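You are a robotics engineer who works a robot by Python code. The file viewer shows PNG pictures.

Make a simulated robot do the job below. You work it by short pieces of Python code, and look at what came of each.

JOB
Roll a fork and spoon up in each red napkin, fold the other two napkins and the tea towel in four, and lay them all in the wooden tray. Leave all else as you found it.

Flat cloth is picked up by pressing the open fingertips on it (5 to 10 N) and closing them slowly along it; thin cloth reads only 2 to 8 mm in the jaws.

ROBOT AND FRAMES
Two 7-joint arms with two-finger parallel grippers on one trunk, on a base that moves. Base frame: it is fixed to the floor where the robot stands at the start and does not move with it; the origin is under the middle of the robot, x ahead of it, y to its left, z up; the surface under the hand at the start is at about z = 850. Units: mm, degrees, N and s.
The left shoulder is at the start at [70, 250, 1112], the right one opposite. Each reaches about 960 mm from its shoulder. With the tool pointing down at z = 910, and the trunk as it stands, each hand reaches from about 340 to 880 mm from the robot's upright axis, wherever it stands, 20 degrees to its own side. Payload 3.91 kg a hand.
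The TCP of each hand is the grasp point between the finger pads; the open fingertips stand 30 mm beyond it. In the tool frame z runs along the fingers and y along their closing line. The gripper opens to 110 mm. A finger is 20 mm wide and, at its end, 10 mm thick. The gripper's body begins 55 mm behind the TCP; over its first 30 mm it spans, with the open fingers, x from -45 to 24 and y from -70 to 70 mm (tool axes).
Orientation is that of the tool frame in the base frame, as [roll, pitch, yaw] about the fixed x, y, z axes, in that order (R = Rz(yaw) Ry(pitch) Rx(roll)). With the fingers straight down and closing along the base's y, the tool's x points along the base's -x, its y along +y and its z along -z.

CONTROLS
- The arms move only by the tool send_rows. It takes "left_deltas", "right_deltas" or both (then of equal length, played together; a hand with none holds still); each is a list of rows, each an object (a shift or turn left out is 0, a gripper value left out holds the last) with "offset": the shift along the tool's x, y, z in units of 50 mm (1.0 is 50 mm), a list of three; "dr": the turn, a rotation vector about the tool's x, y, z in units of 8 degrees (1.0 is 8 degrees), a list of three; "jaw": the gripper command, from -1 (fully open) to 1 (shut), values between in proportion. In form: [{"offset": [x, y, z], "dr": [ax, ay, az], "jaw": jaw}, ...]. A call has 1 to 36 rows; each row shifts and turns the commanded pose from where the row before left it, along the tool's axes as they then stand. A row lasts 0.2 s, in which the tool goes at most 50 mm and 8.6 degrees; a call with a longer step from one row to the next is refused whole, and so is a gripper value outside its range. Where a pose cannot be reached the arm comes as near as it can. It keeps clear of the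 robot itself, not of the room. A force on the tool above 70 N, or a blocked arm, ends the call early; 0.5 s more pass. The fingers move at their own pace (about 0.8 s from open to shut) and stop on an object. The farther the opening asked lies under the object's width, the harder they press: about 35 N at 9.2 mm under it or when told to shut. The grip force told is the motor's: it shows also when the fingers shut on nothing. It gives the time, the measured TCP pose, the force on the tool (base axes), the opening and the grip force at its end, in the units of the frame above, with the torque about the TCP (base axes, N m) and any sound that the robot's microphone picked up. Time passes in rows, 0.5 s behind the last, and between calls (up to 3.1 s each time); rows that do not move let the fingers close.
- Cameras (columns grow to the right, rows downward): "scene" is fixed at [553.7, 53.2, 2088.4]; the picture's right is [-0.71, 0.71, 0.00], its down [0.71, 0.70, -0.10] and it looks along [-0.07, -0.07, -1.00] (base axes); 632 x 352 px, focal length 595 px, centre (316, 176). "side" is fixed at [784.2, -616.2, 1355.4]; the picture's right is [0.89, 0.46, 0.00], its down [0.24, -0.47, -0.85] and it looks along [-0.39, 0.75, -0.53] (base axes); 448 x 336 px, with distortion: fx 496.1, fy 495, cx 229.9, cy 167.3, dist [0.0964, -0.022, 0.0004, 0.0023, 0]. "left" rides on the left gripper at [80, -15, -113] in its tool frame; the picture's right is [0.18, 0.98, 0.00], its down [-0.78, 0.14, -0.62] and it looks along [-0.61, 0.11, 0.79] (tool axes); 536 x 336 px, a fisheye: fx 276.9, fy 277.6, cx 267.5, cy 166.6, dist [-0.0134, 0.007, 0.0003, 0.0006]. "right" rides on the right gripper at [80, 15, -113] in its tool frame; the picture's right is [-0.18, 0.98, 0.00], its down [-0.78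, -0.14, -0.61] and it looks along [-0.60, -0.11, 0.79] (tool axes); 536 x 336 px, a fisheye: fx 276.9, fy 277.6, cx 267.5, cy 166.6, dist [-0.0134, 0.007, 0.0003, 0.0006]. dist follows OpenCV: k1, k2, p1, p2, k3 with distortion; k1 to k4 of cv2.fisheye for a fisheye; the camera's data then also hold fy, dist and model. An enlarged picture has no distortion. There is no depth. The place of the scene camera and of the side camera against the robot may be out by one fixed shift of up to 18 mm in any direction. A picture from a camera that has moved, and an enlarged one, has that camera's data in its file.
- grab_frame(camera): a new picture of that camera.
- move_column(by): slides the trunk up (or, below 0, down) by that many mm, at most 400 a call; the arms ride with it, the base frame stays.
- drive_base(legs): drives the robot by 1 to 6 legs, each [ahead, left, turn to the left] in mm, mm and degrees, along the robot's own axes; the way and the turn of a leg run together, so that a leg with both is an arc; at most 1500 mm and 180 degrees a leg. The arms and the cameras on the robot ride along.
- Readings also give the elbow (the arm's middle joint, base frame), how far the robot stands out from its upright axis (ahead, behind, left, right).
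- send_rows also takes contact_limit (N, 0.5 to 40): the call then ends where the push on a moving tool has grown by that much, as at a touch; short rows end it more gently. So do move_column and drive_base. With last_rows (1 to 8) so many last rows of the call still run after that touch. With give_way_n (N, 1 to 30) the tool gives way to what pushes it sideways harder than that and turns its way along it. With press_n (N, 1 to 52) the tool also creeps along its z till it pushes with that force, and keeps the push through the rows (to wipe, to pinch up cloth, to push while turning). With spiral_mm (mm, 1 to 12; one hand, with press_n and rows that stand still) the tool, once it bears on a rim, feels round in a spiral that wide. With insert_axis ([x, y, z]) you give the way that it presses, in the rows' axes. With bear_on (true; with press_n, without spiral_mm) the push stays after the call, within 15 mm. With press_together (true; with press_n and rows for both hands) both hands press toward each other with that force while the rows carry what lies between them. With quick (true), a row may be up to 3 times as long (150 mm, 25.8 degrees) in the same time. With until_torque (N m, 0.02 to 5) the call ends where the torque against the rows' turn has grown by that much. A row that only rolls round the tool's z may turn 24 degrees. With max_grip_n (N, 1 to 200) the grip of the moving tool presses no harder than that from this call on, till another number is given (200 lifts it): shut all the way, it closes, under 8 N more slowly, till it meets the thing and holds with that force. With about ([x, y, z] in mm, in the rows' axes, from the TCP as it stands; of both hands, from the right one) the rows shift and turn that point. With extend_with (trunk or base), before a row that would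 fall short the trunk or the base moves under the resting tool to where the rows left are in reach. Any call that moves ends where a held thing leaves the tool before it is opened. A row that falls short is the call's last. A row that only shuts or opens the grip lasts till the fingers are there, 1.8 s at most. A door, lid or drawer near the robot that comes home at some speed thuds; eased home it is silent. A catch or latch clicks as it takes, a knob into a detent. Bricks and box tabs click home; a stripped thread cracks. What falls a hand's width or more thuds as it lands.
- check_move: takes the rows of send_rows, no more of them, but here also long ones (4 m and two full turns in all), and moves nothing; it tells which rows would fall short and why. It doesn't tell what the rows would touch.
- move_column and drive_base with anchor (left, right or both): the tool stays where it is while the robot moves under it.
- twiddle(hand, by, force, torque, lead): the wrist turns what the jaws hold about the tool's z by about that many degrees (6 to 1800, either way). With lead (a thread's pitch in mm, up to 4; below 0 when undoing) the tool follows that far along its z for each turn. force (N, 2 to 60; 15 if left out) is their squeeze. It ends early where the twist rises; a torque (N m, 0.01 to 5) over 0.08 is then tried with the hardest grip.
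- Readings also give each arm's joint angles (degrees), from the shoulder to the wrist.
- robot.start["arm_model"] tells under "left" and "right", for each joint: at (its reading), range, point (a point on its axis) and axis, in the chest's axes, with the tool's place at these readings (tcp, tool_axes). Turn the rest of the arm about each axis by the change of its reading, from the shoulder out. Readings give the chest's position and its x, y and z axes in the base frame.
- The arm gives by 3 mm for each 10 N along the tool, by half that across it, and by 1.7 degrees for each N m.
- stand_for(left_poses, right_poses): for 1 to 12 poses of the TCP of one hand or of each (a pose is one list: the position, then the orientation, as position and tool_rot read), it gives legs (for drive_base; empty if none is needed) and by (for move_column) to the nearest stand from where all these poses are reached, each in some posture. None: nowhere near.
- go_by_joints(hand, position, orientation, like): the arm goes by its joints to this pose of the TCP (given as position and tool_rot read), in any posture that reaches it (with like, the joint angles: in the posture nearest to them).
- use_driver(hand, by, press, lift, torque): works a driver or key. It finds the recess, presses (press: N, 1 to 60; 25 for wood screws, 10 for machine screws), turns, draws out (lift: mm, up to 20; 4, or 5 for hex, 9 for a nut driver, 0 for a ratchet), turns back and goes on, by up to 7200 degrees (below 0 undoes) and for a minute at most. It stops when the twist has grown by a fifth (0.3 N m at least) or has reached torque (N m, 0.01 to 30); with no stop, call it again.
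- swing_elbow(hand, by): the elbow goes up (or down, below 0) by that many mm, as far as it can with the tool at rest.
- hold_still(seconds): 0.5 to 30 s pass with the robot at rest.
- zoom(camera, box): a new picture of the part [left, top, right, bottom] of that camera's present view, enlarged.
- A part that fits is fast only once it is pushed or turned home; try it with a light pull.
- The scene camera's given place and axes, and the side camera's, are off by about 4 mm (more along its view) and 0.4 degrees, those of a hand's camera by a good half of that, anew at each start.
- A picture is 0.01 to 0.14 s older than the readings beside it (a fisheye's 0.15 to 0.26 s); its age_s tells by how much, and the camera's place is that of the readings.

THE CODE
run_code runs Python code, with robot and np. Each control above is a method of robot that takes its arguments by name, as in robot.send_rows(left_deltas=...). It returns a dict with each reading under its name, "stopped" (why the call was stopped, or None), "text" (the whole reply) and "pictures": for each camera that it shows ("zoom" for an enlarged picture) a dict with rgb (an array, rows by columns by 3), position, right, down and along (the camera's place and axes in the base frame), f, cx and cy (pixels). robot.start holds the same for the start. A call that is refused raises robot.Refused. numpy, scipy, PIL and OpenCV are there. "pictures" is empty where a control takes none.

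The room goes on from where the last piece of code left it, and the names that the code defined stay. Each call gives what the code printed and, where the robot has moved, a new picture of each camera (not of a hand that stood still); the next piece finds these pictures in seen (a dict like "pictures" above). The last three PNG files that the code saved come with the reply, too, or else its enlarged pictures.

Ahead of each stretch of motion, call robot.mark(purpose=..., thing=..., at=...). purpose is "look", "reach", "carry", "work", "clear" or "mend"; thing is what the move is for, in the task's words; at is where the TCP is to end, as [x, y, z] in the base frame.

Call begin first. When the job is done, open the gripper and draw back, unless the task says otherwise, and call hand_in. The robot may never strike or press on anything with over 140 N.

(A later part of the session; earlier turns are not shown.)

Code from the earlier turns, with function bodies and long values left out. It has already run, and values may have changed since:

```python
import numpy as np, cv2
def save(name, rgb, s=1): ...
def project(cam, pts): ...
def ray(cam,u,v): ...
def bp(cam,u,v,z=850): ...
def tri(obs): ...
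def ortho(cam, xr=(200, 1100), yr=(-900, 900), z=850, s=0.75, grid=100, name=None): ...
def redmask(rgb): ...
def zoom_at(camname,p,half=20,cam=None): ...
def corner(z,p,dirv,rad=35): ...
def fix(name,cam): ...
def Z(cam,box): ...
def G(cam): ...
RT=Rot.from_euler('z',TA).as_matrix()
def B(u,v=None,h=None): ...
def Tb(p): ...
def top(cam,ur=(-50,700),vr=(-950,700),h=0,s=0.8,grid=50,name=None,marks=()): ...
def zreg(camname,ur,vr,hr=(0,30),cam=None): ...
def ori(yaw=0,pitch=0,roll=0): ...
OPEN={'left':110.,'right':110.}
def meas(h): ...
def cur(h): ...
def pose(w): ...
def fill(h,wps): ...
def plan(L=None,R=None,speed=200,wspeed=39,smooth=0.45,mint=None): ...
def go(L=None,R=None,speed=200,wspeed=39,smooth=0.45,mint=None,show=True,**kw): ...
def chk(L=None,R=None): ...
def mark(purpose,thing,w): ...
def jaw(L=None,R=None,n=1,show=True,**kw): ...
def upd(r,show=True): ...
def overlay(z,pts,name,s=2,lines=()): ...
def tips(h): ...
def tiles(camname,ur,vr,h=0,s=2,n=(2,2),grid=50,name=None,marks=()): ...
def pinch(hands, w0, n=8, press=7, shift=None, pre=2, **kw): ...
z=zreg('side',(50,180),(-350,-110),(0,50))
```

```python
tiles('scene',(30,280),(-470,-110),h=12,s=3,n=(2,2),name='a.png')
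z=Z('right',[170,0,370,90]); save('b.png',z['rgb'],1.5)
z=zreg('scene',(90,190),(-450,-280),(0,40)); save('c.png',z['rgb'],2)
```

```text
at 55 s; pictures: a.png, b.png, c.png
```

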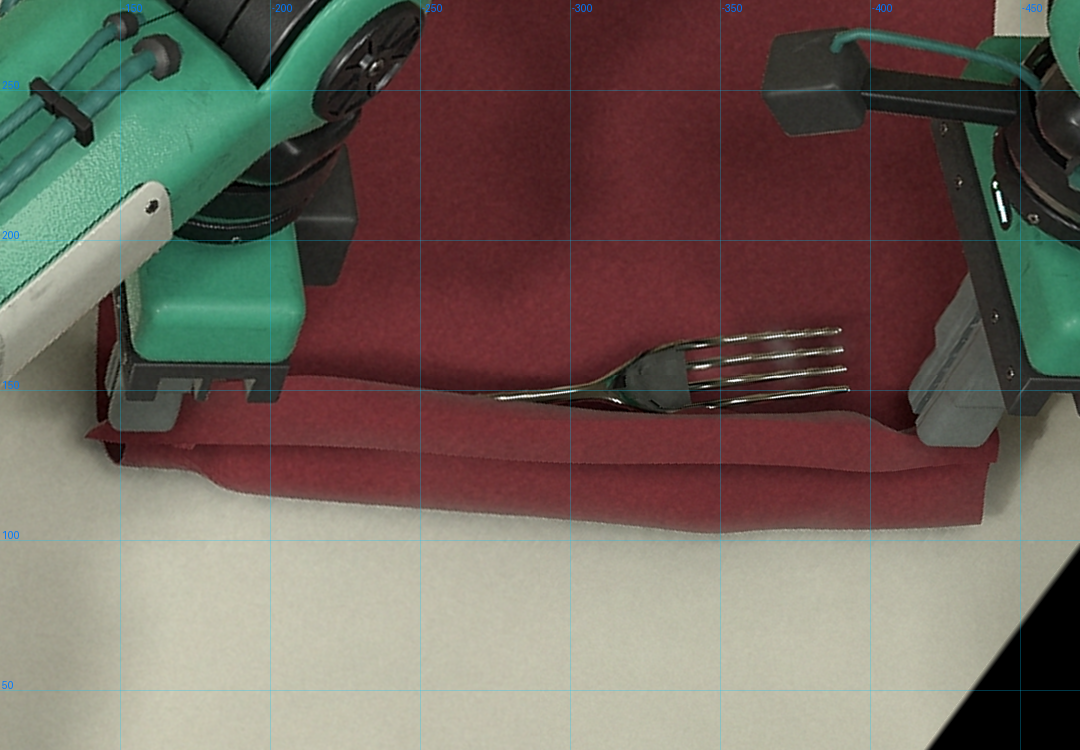

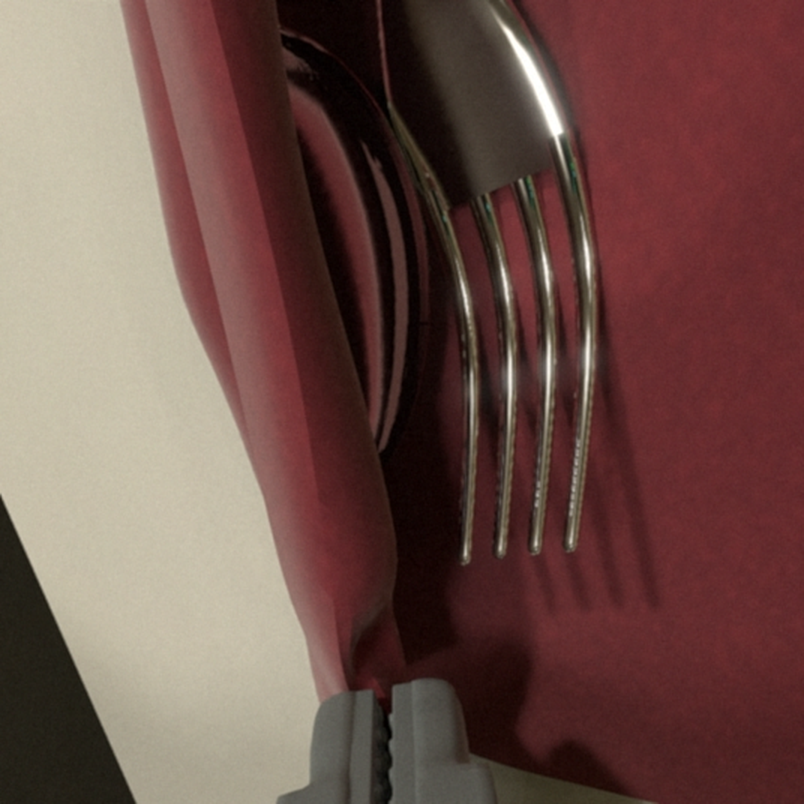

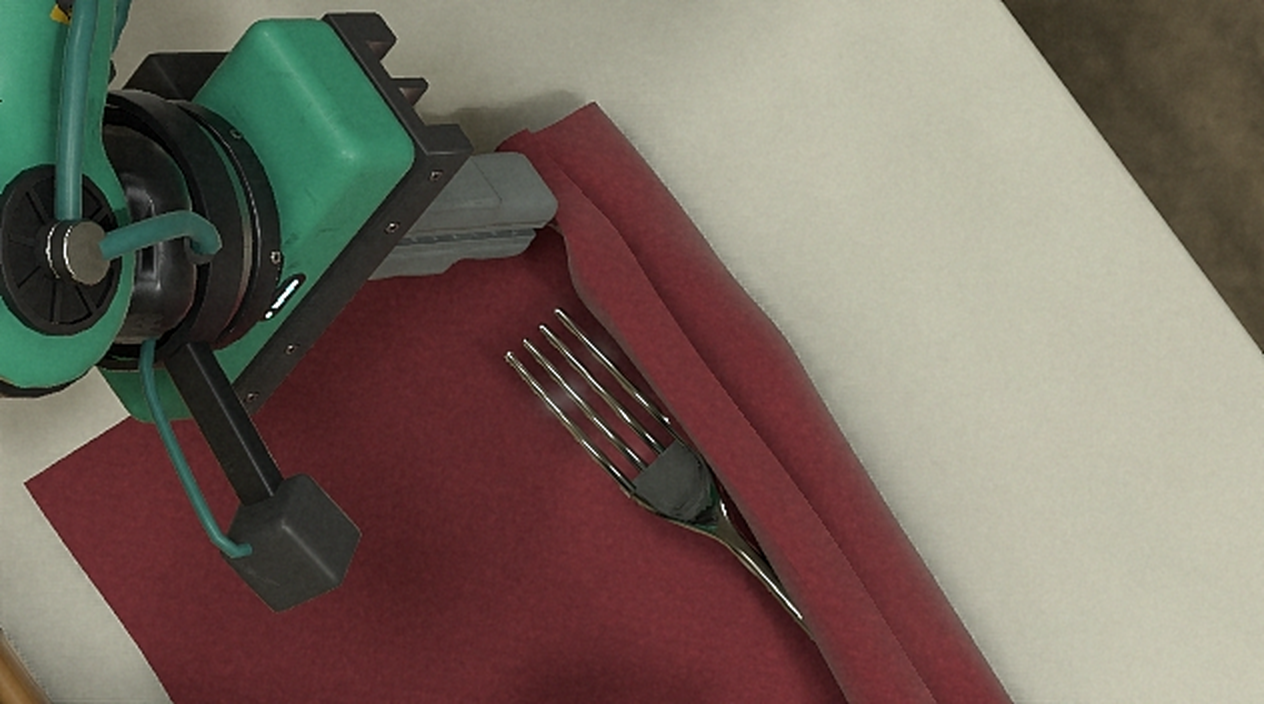

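```python
mark('mend','red napkin edge laid back',(38,-153,4,-91))
r=go(L=[dict(u=100,h=46,pitch=18),dict(u=58,h=24,pitch=4),dict(u=38,h=4,pitch=0)],R=[dict(u=97,h=46,pitch=18),dict(u=55,h=24,pitch=4),dict(u=35,h=4,pitch=0)],speed=100)
r=go(L=[dict(w=24),dict(u=22,v=-150,h=45)],R=[dict(w=24),dict(u=50,v=-400,h=60,w=30)],speed=120,mint=[0.4,0.3],smooth=0.25)
tiles('scene',(-20,340),(-470,-110),h=5,s=2.5,n=(2,2),name='a.png')
z=Z('left',[140,0,400,210]); save('b.png',z['rgb'],1.3)
z=Z('right',[140,0,450,210]); save('c.png',z['rgb'],1.3)
```

```text
rows 10
t 57.7 stopped: None
  left tip [  38.  -153.3    4.6  -90.9    0.3    0. ] w 1.4 grip 35.2 F [-0.2, -0.2, 0.4] j [  94   34 -100  117   89  -81   -8]
  right tip [  33.8 -417.5    5.1  -91.3    0.5    0.2] w 1.6 grip 34.8 F [0.0, 0.6, 0.0] j [  98   45 -104  122  -90   79  -12]
rows 6
t 59.9 stopped: None
  left tip [  22.  -149.5   44.4  -90.9    0.2   -0.2] w 23.0 grip 0.0 F [-0.3, 0.2, 0.5] j [ 98  35 -98 121  94 -83  -6]
  right tip [  50.5 -399.3   60.1  -91.3    0.3    0.3] w 29.5 grip 0.1 F [-0.2, 0.3, -0.1] j [ 102   42 -101  119  -83   83  -13]
at 60 s; pictures: scene, right, left, side, a.png, b.png, c.png
```

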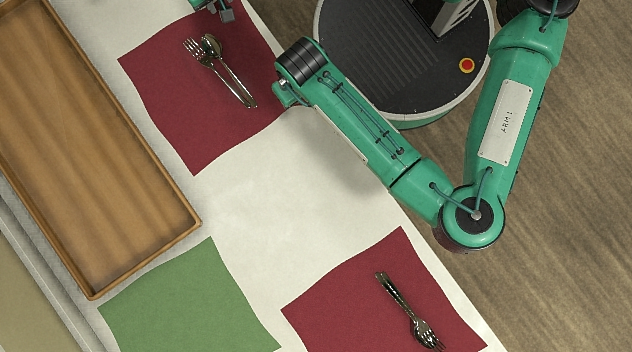

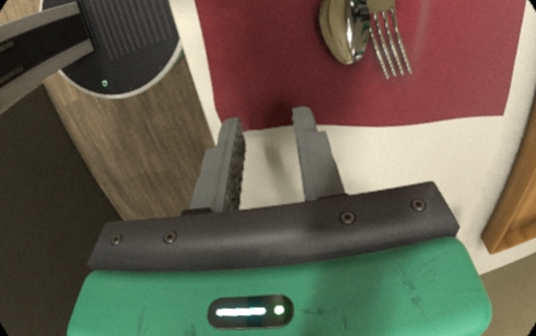

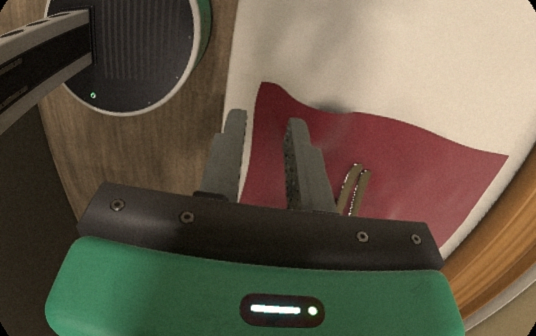

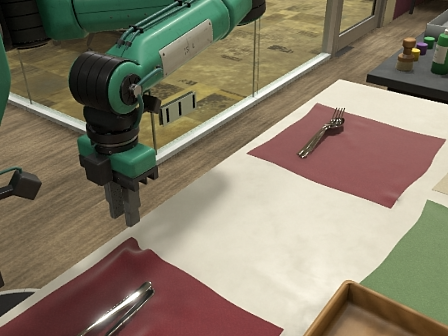

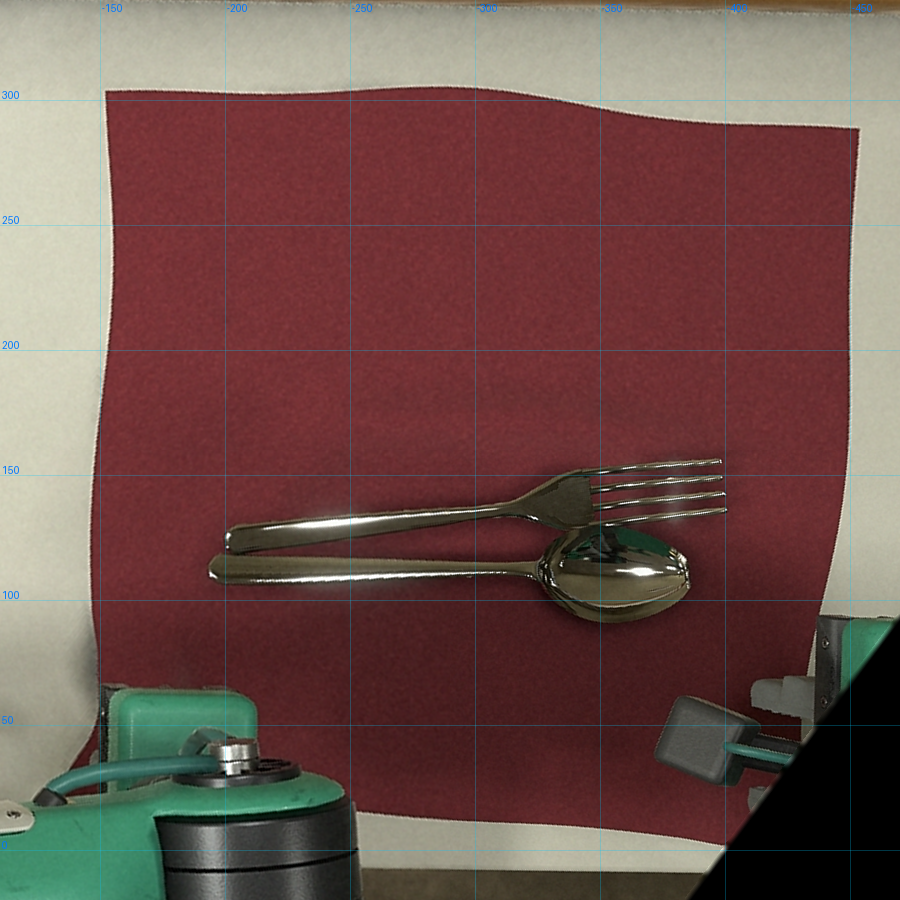

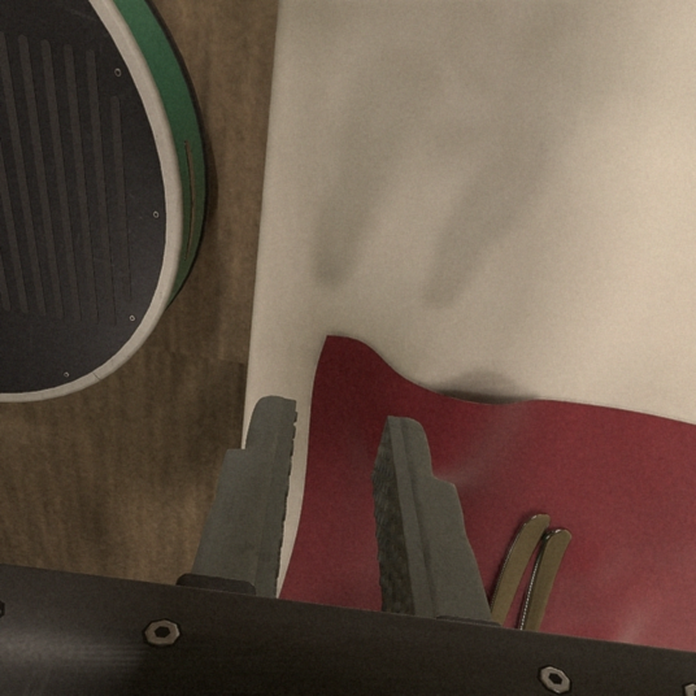

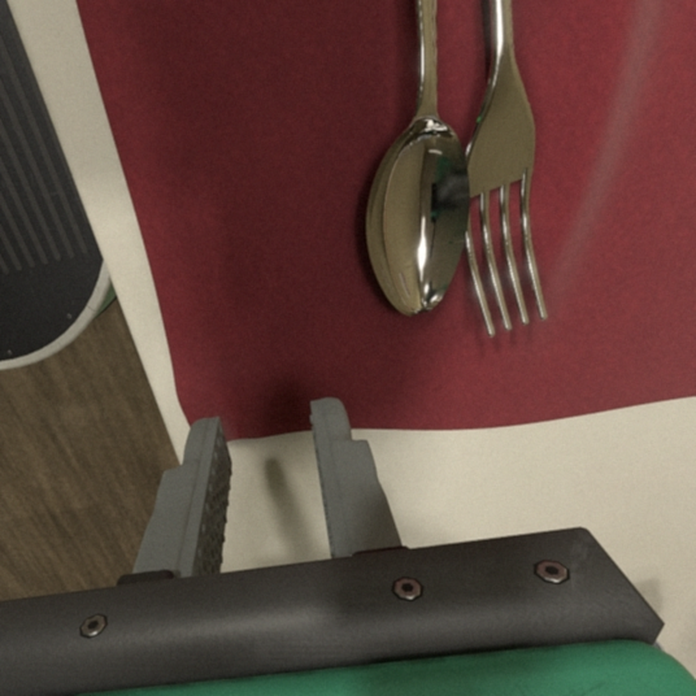

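```python
tiles('right',(-20,200),(-470,-220),h=11,s=4,n=(1,2),name='a.png',grid=25)
tiles('right',(-20,100),(-470,-220),h=0,s=4,n=(1,2),name='b.png',grid=25)
tiles('left',(-20,140),(-260,-100),h=0,s=4,n=(1,1),name='c.png',grid=25)
```

```text
at 60 s; pictures: a.png, b.png, c.png
```

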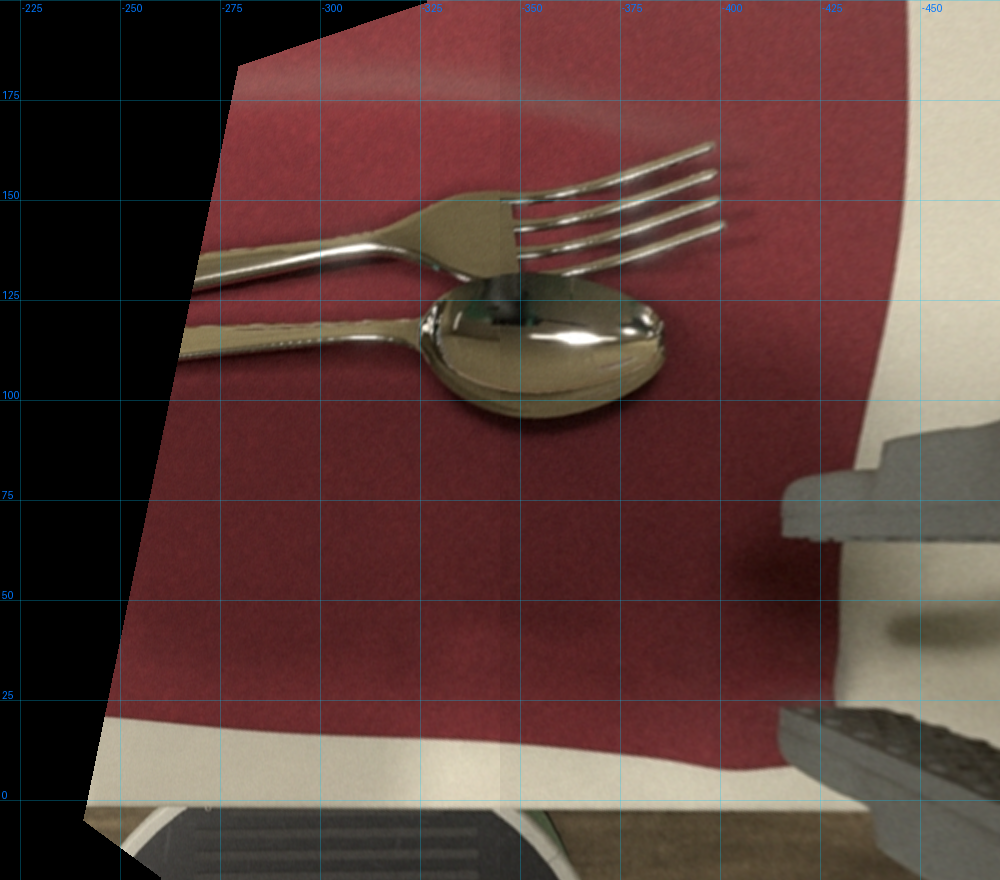

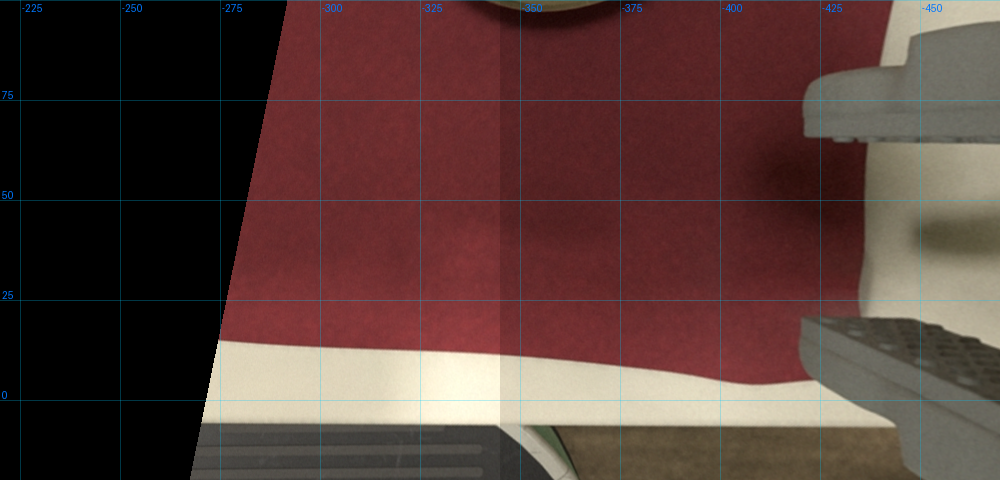

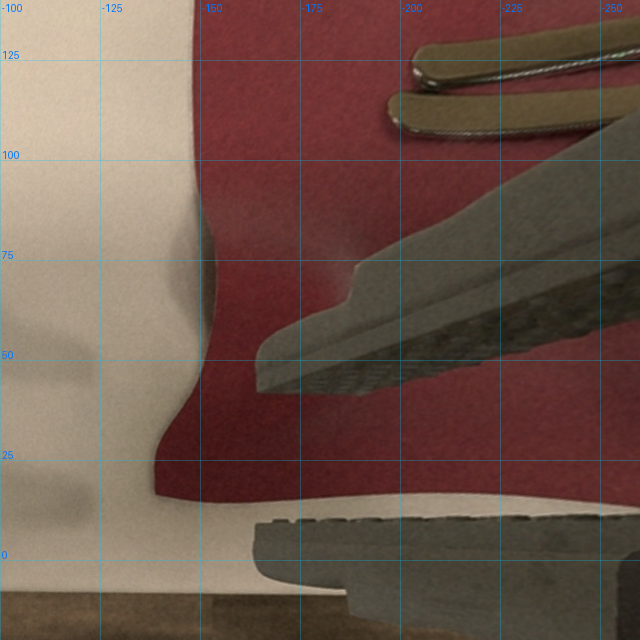

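```python
mark('mend','fork',(136.5,-298,2,-83))
r=go(R=[dict(u=136.5,v=-298,h=40,yaw=-83,pitch=0,roll=0,w=15),dict(h=1.5)],speed=[180,60])
z=Z('right',[190,30,350,210]); save('a.png',z['rgb'],1.5)
```

```text
rows 10
t 62.3 stopped: None
  left tip [  21.6 -149.    44.5  -90.9    0.2   -0.2] w 23.0 grip 0.1 F [-0.5, 0.2, 0.2] j [ 98  35 -98 121  94 -83  -6]
  right tip [ 135.9 -298.     1.7  -83.    -0.1   -0.1] w 16.4 grip 0.1 F [-0.1, 0.3, -0.1] j [  96   24 -103   97  -87   79  -24]
at 62 s; pictures: scene, right, side, a.png
```

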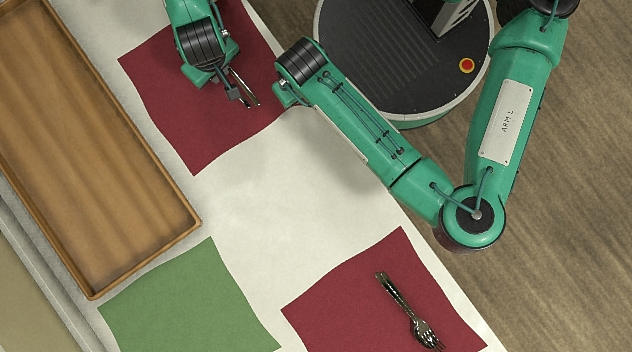

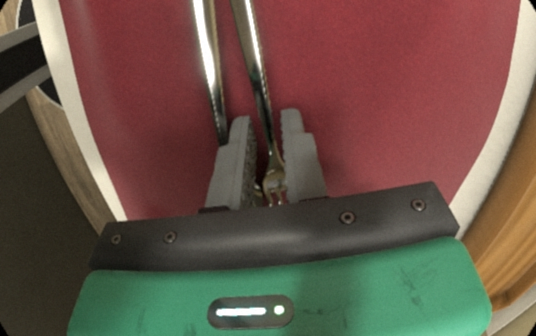

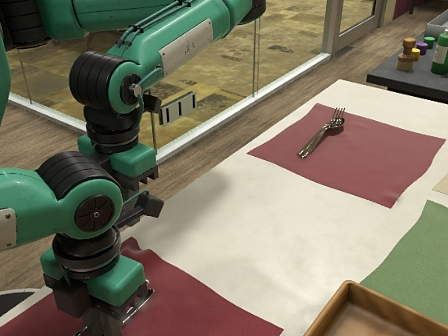

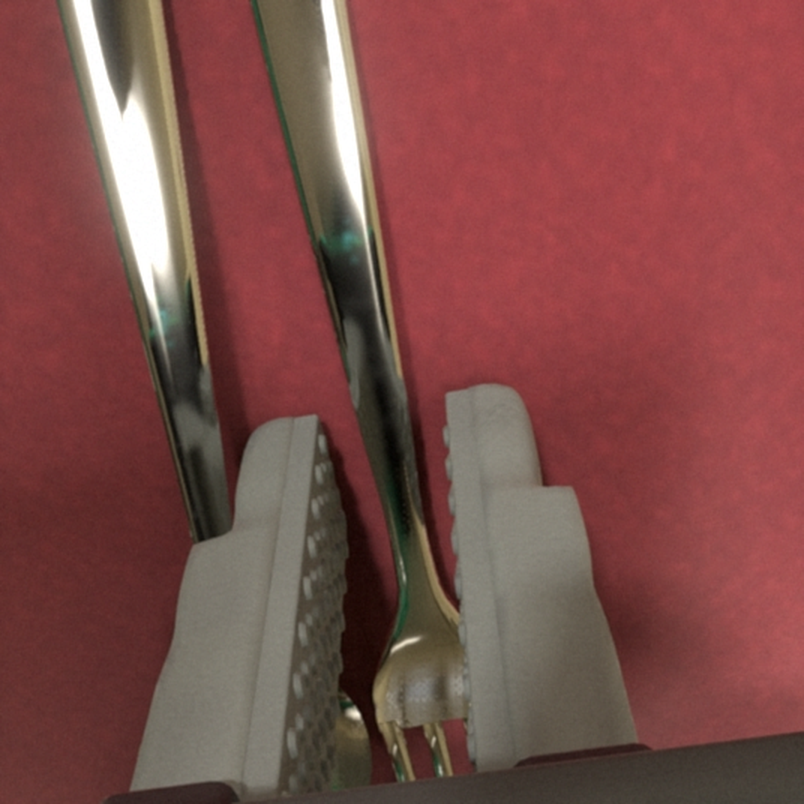

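```python
r=go(R=[dict(u=137.5,w=0)],mint=[0.5],smooth=0.2,max_grip_n=20)
mark('mend','fork onto the spoon',(113,-291,14,-90))
r=go(R=[dict(u=143,h=8),dict(u=140,h=34),dict(u=113.5,v=-291,h=34,yaw=-90),dict(h=16)],speed=[40,80,80,50])
z=Z('right',[170,0,370,210]); save('a.png',z['rgb'],1.3)
tiles('scene',(60,180),(-420,-170),h=12,s=3.5,n=(1,2),name='b.png',grid=25)
```

```text
rows 4
t 63.2 stopped: None
  left tip [  21.8 -149.1   44.4  -90.9    0.3   -0.2] w 23.0 grip 0.0 F [-0.4, 0.1, 0.3] j [ 98  35 -98 121  94 -83  -6]
  right tip [ 136.9 -298.1    1.7  -83.    -0.    -0.1] w 6.5 grip 27.2 F [-0.2, 0.3, 0.0] j [  96   24 -103   97  -86   79  -24]
rows 9
t 65.5 stopped: None
  left tip [  21.8 -149.1   44.4  -90.9    0.3   -0.2] w 23.0 grip 0.0 F [-0.5, 0.2, 0.2] j [ 98  35 -98 121  94 -83  -6]
  right tip [ 114.4 -290.6   15.3  -89.7    0.     0. ] w 6.5 grip 26.5 F [-0.2, 0.0, -0.6] j [  97   24 -102  101  -86   80  -14]
at 65 s; pictures: scene, right, side, a.png, b.png
```

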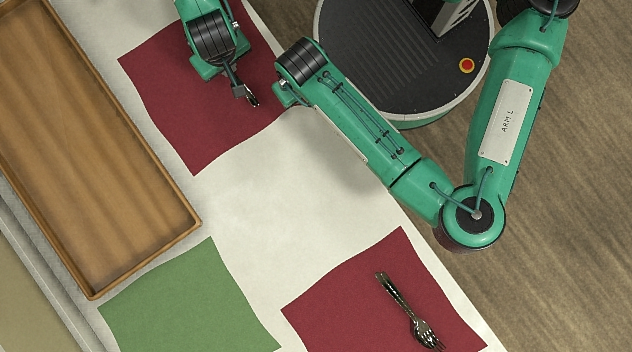

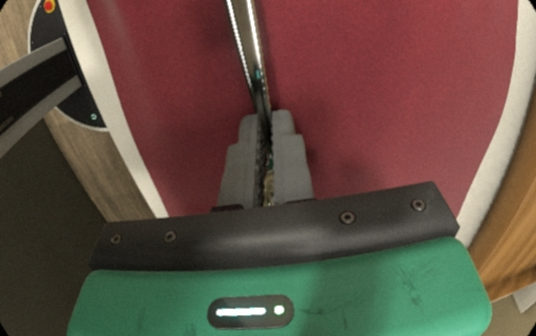

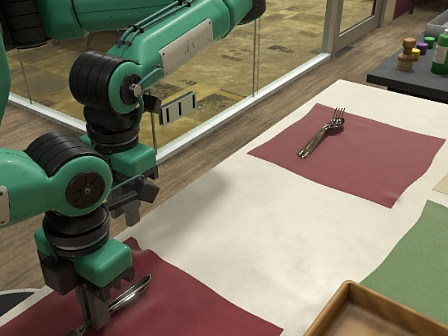

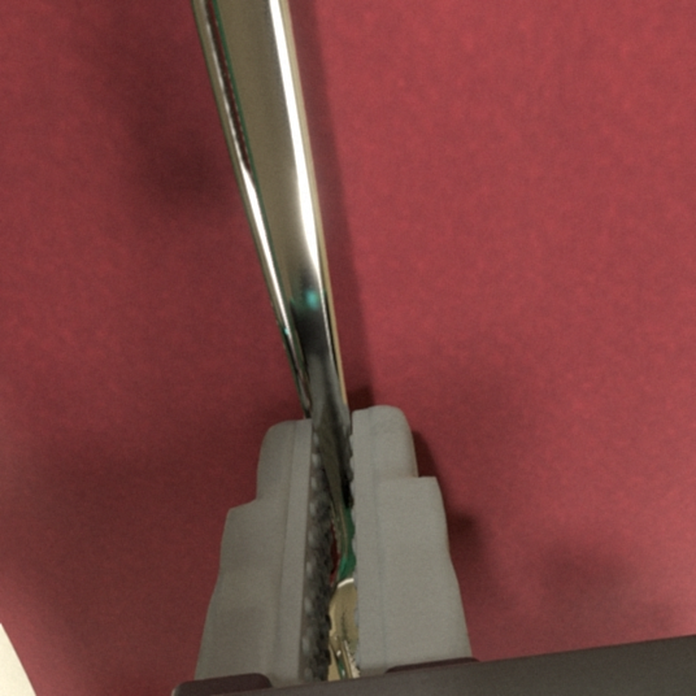

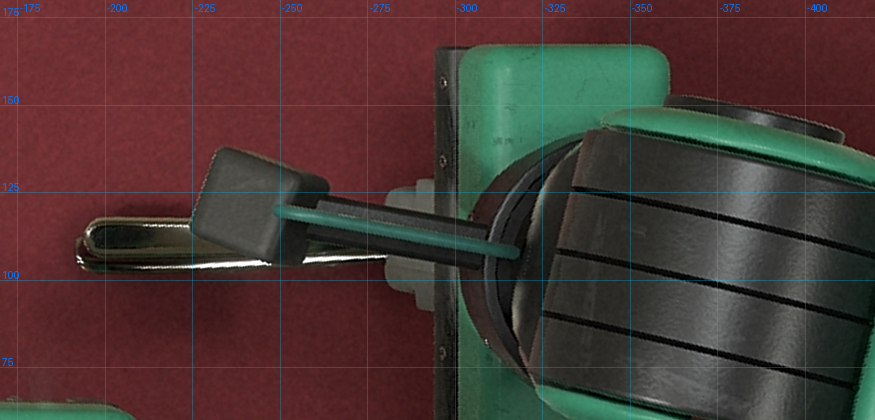

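```python
r=go(R=[dict(u=111.5,h=13.5),dict(w=24)],mint=[0.3,0.6],smooth=0.2,show=False)
mark('reach','red napkin near corners',(12,-417,1,-91))
r=go(R=[dict(h=50),dict(u=13,v=-417,h=35,yaw=-91),dict(h=1)],L=[None,dict(u=23,v=-156,h=35,yaw=-91,pitch=0,roll=0),dict(h=1.5)],speed=[130,180,80],max_grip_n=200)
z=Z('left',[190,50,350,200]); save('a.png',z['rgb'],1.2)
z=Z('right',[190,0,430,200]); save('b.png',z['rgb'],1.4)
tiles('scene',(-20,180),(-450,-120),h=12,s=3,n=(1,2),name='c.png',grid=25)
```

```text
rows 11
t 69.9 stopped: None
  left tip [  23.4 -157.     1.7  -90.9   -0.     0.2] w 23.0 grip 0.0 F [-0.1, -0.2, 0.5] j [  94   33 -101  120   88  -81   -5]
  right tip [  12.4 -416.5    1.   -91.2    0.2   -0.2] w 24.4 grip 0.1 F [-0.2, 0.1, -0.1] j [  98   45 -106  126  -92   78   -9]
at 70 s; pictures: scene, right, left, side, a.png, b.png, c.png
```

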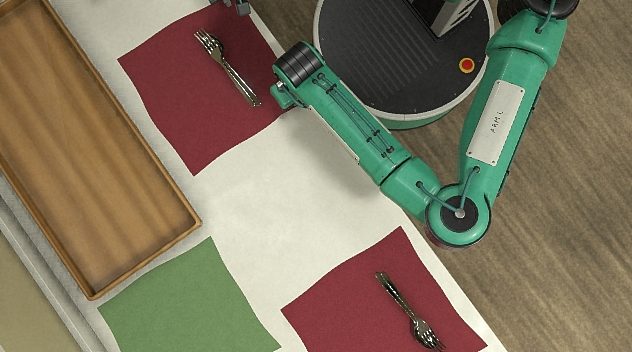

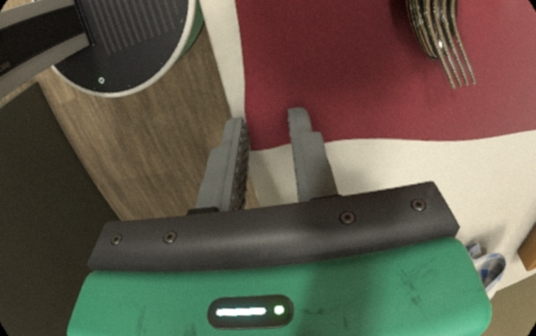

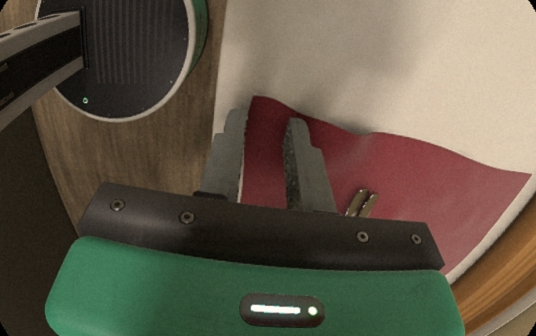

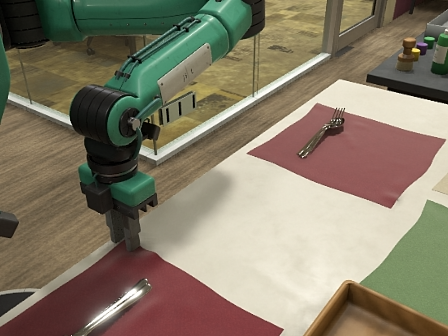

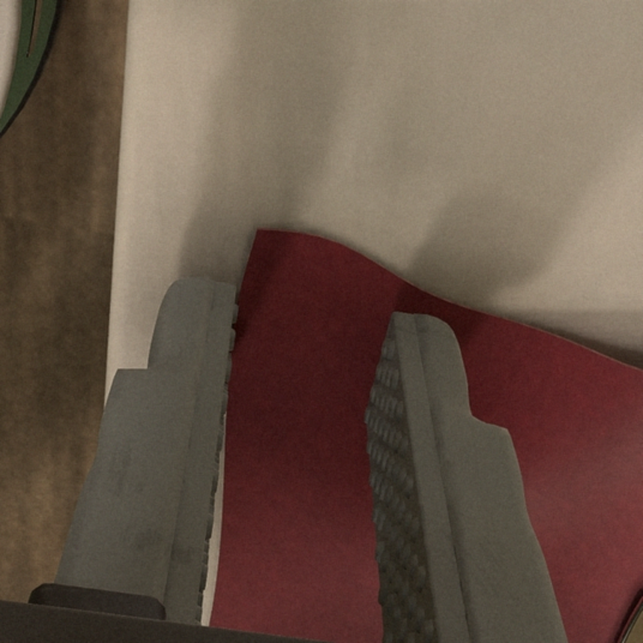

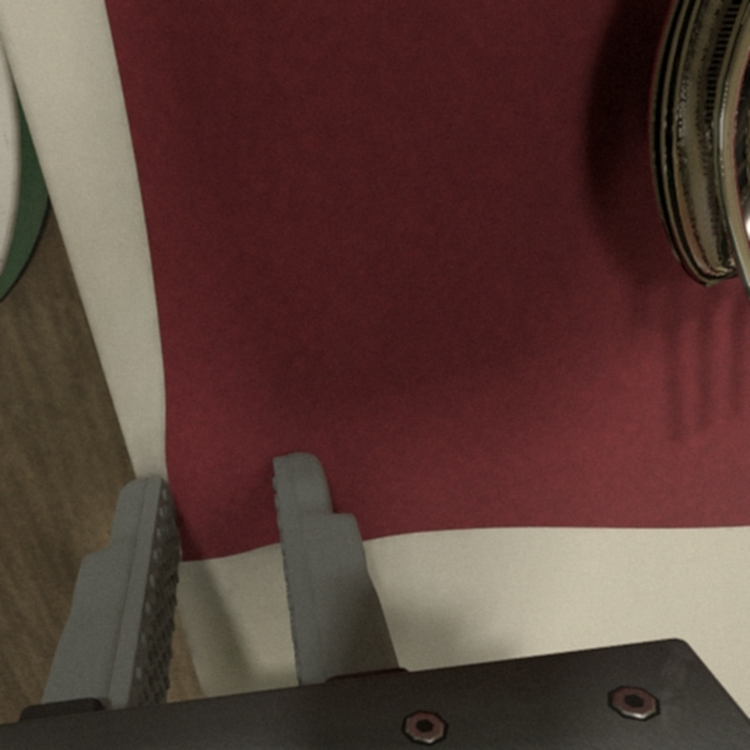

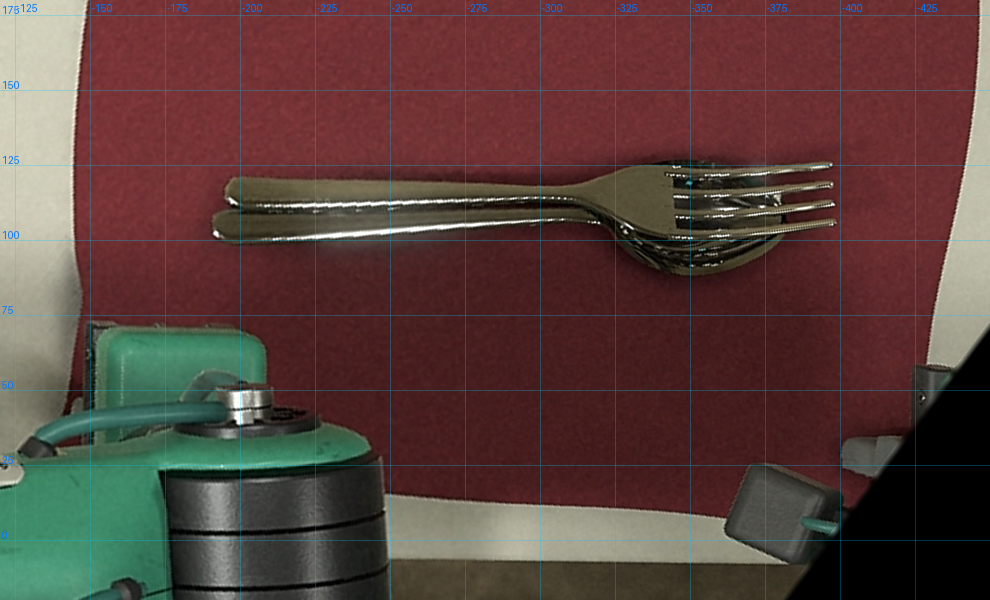

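```python
def pinch(hands,w0,n=6,press=7,shift=None,pre=2,**kw):
    a={}
    for h in hands:
        p,R=meas(h); d=np.zeros(3) if not shift or h not in shift else R.T@(RT@np.array([*shift[h],0.]))
        rows=[{'offset':[0,0,0]} for _ in range(pre+n+1)]
        for i in range(n):
            rows[pre+i-1]['offset']=(d/n/50).tolist()
            rows[pre+i]['jaw']=float(1-(w0*(1-(i+1)/n))/55)
        a[h+'_deltas']=rows; OPEN[h]=0.
    return upd(robot.send_rows(**a,press_n=press,**kw))
r=pinch(['left','right'],24,n=6,press=7,shift={'left':(11,0),'right':(11,0)},pre=3)
z=Z('left',[190,50,350,200]); save('a.png',z['rgb'],1.2)
z=Z('right',[190,50,350,200]); save('b.png',z['rgb'],1.2)
z=zreg('side',(0,100),(-250,-120),(0,40)); save('c.png',z['rgb'],2)
```

```text
t 72.0 stopped: None
  left tip [  33.3 -157.1   -1.   -91.2   -0.1    0.1] w 0.0 grip 27.7 F [-1.7, -0.9, 7.2] j [  94   33 -101  118   88  -81   -7]
  right tip [  22.7 -416.2   -0.6  -91.2   -0.4    0.1] w 1.2 grip 35.1 F [-1.5, 1.5, 6.8] j [  98   45 -106  124  -92   78  -10]
at 72 s; pictures: scene, right, left, side, a.png, b.png, c.png
```

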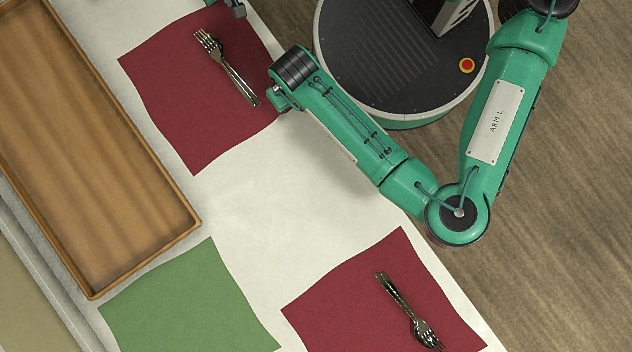

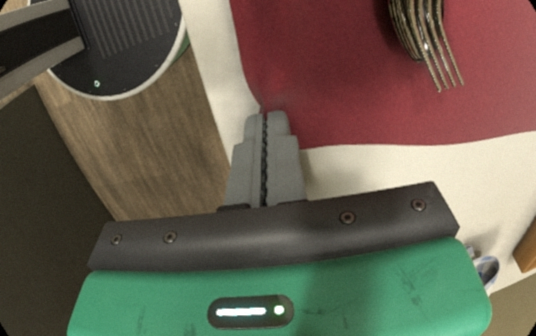

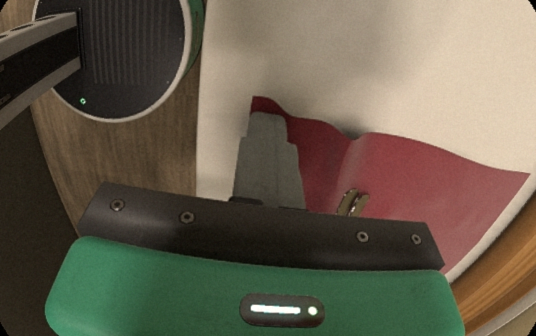

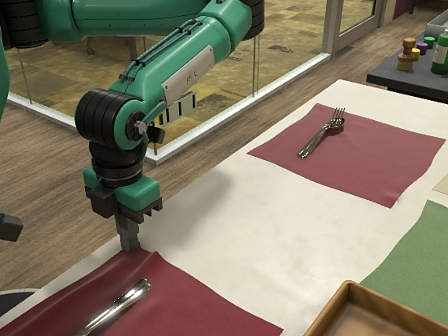

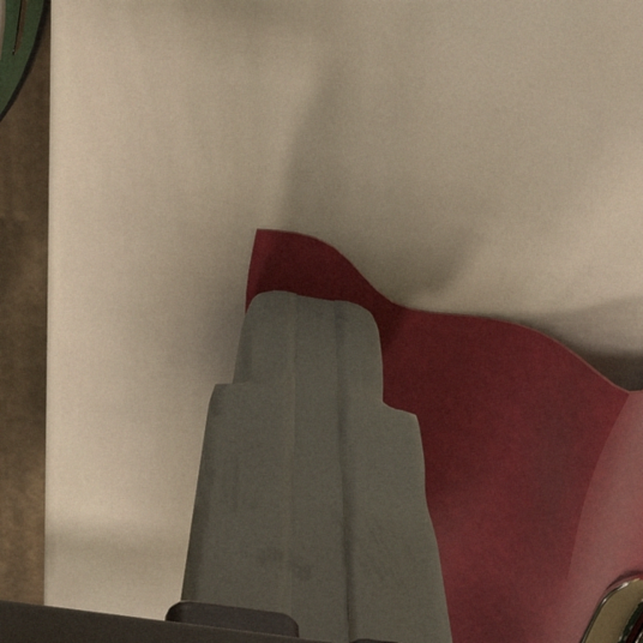

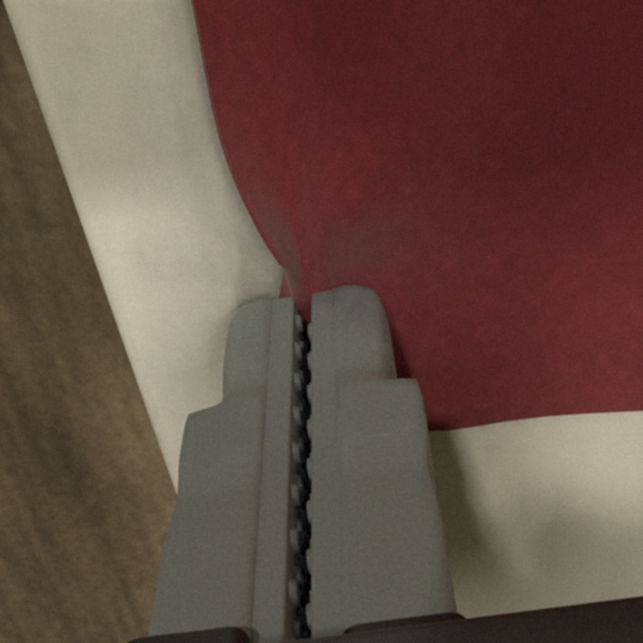

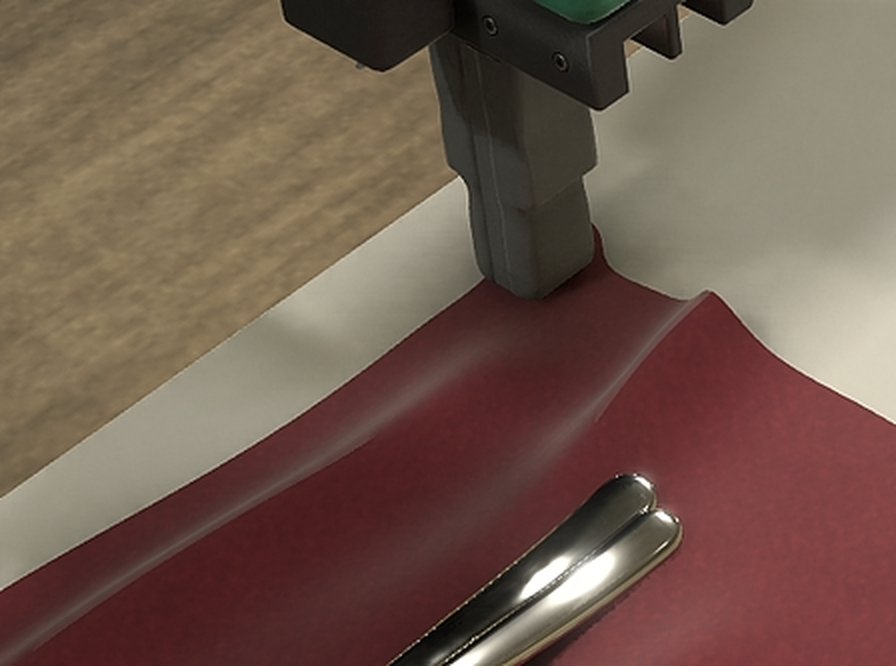

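```python
tiles('left',(-10,120),(-200,-110),h=0,s=6,n=(1,1),name='a.png',grid=10)
tiles('side',(-10,120),(-330,-110),h=0,s=5,n=(1,2),name='b.png',grid=10)
tiles('right',(-10,120),(-460,-330),h=0,s=6,n=(1,1),name='c.png',grid=10)
```

```text
at 72 s; pictures: a.png, b.png, c.png
```

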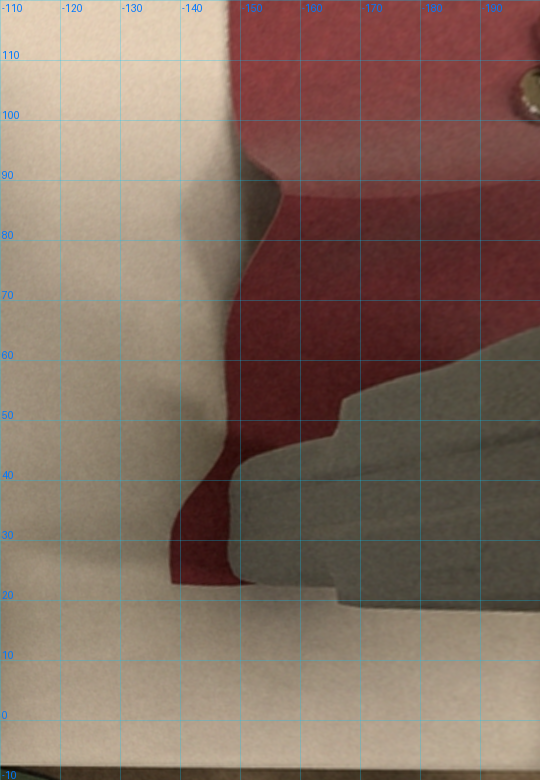

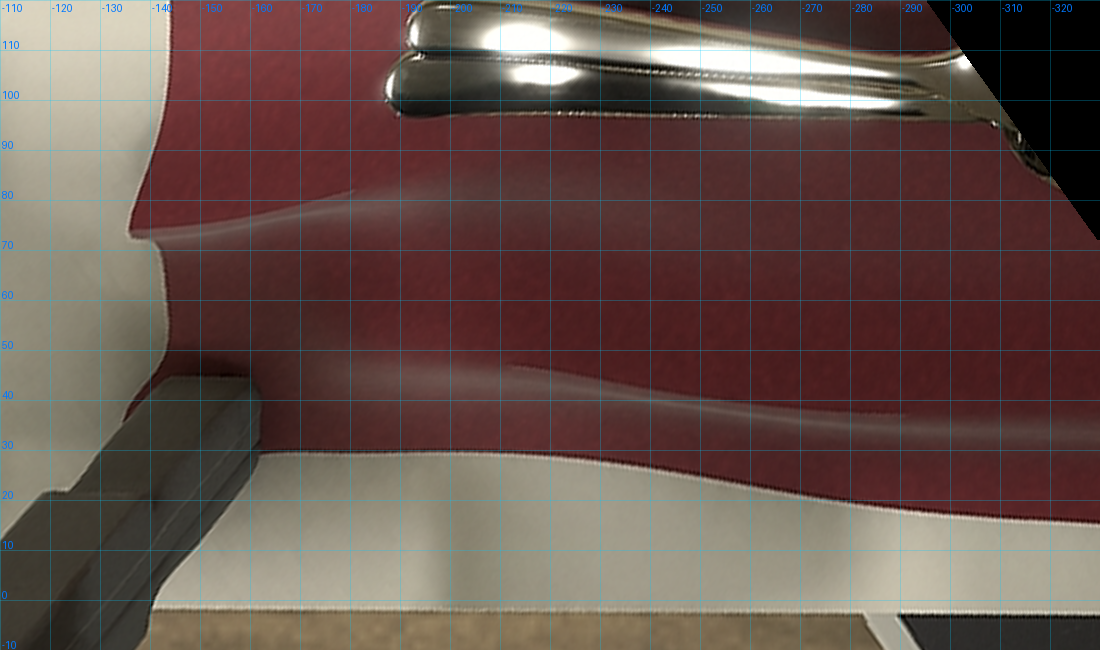

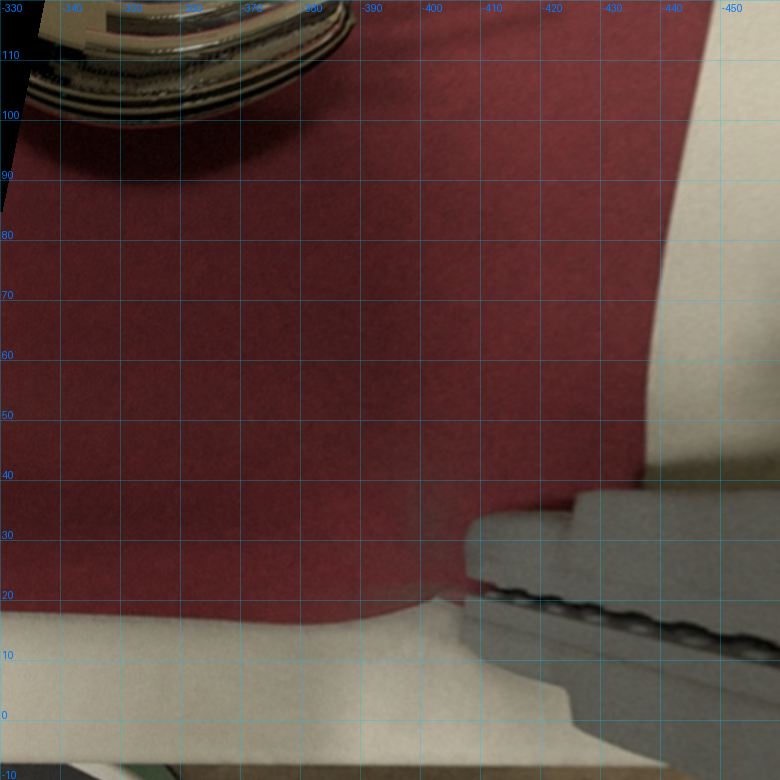

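```python
mark('mend','red napkin near left corner',(37,-146,1,-91))
r=go(L=[dict(h=8),dict(u=37,v=-146,w=26),dict(h=1.5)],speed=60,mint=[0.2,0.5,0.2],smooth=0.2,show=False)
z=Z('left',[190,50,350,200]); save('a.png',z['rgb'],1.2)
r=pinch(['left'],26,n=6,press=8,shift={'left':(6,0)},pre=3)
z=Z('left',[190,50,350,200]); save('b.png',z['rgb'],1.2)
z=zreg('side',(0,100),(-250,-120),(0,40)); save('c.png',z['rgb'],2)
```

```text
t 75.9 stopped: None
  left tip [  43.4 -145.7   -0.9  -91.4   -0.4   -0.1] w 0.0 grip 27.2 F [-2.1, 1.4, 10.2] j [  93   35 -101  117   88  -81   -9]
  right tip [  23.1 -416.3   -0.6  -91.2   -0.4   -0. ] w 1.2 grip 35.1 F [-0.3, 0.8, 5.5] j [  98   45 -106  124  -92   78  -10]
at 76 s; pictures: scene, left, side, a.png, b.png, c.png
```

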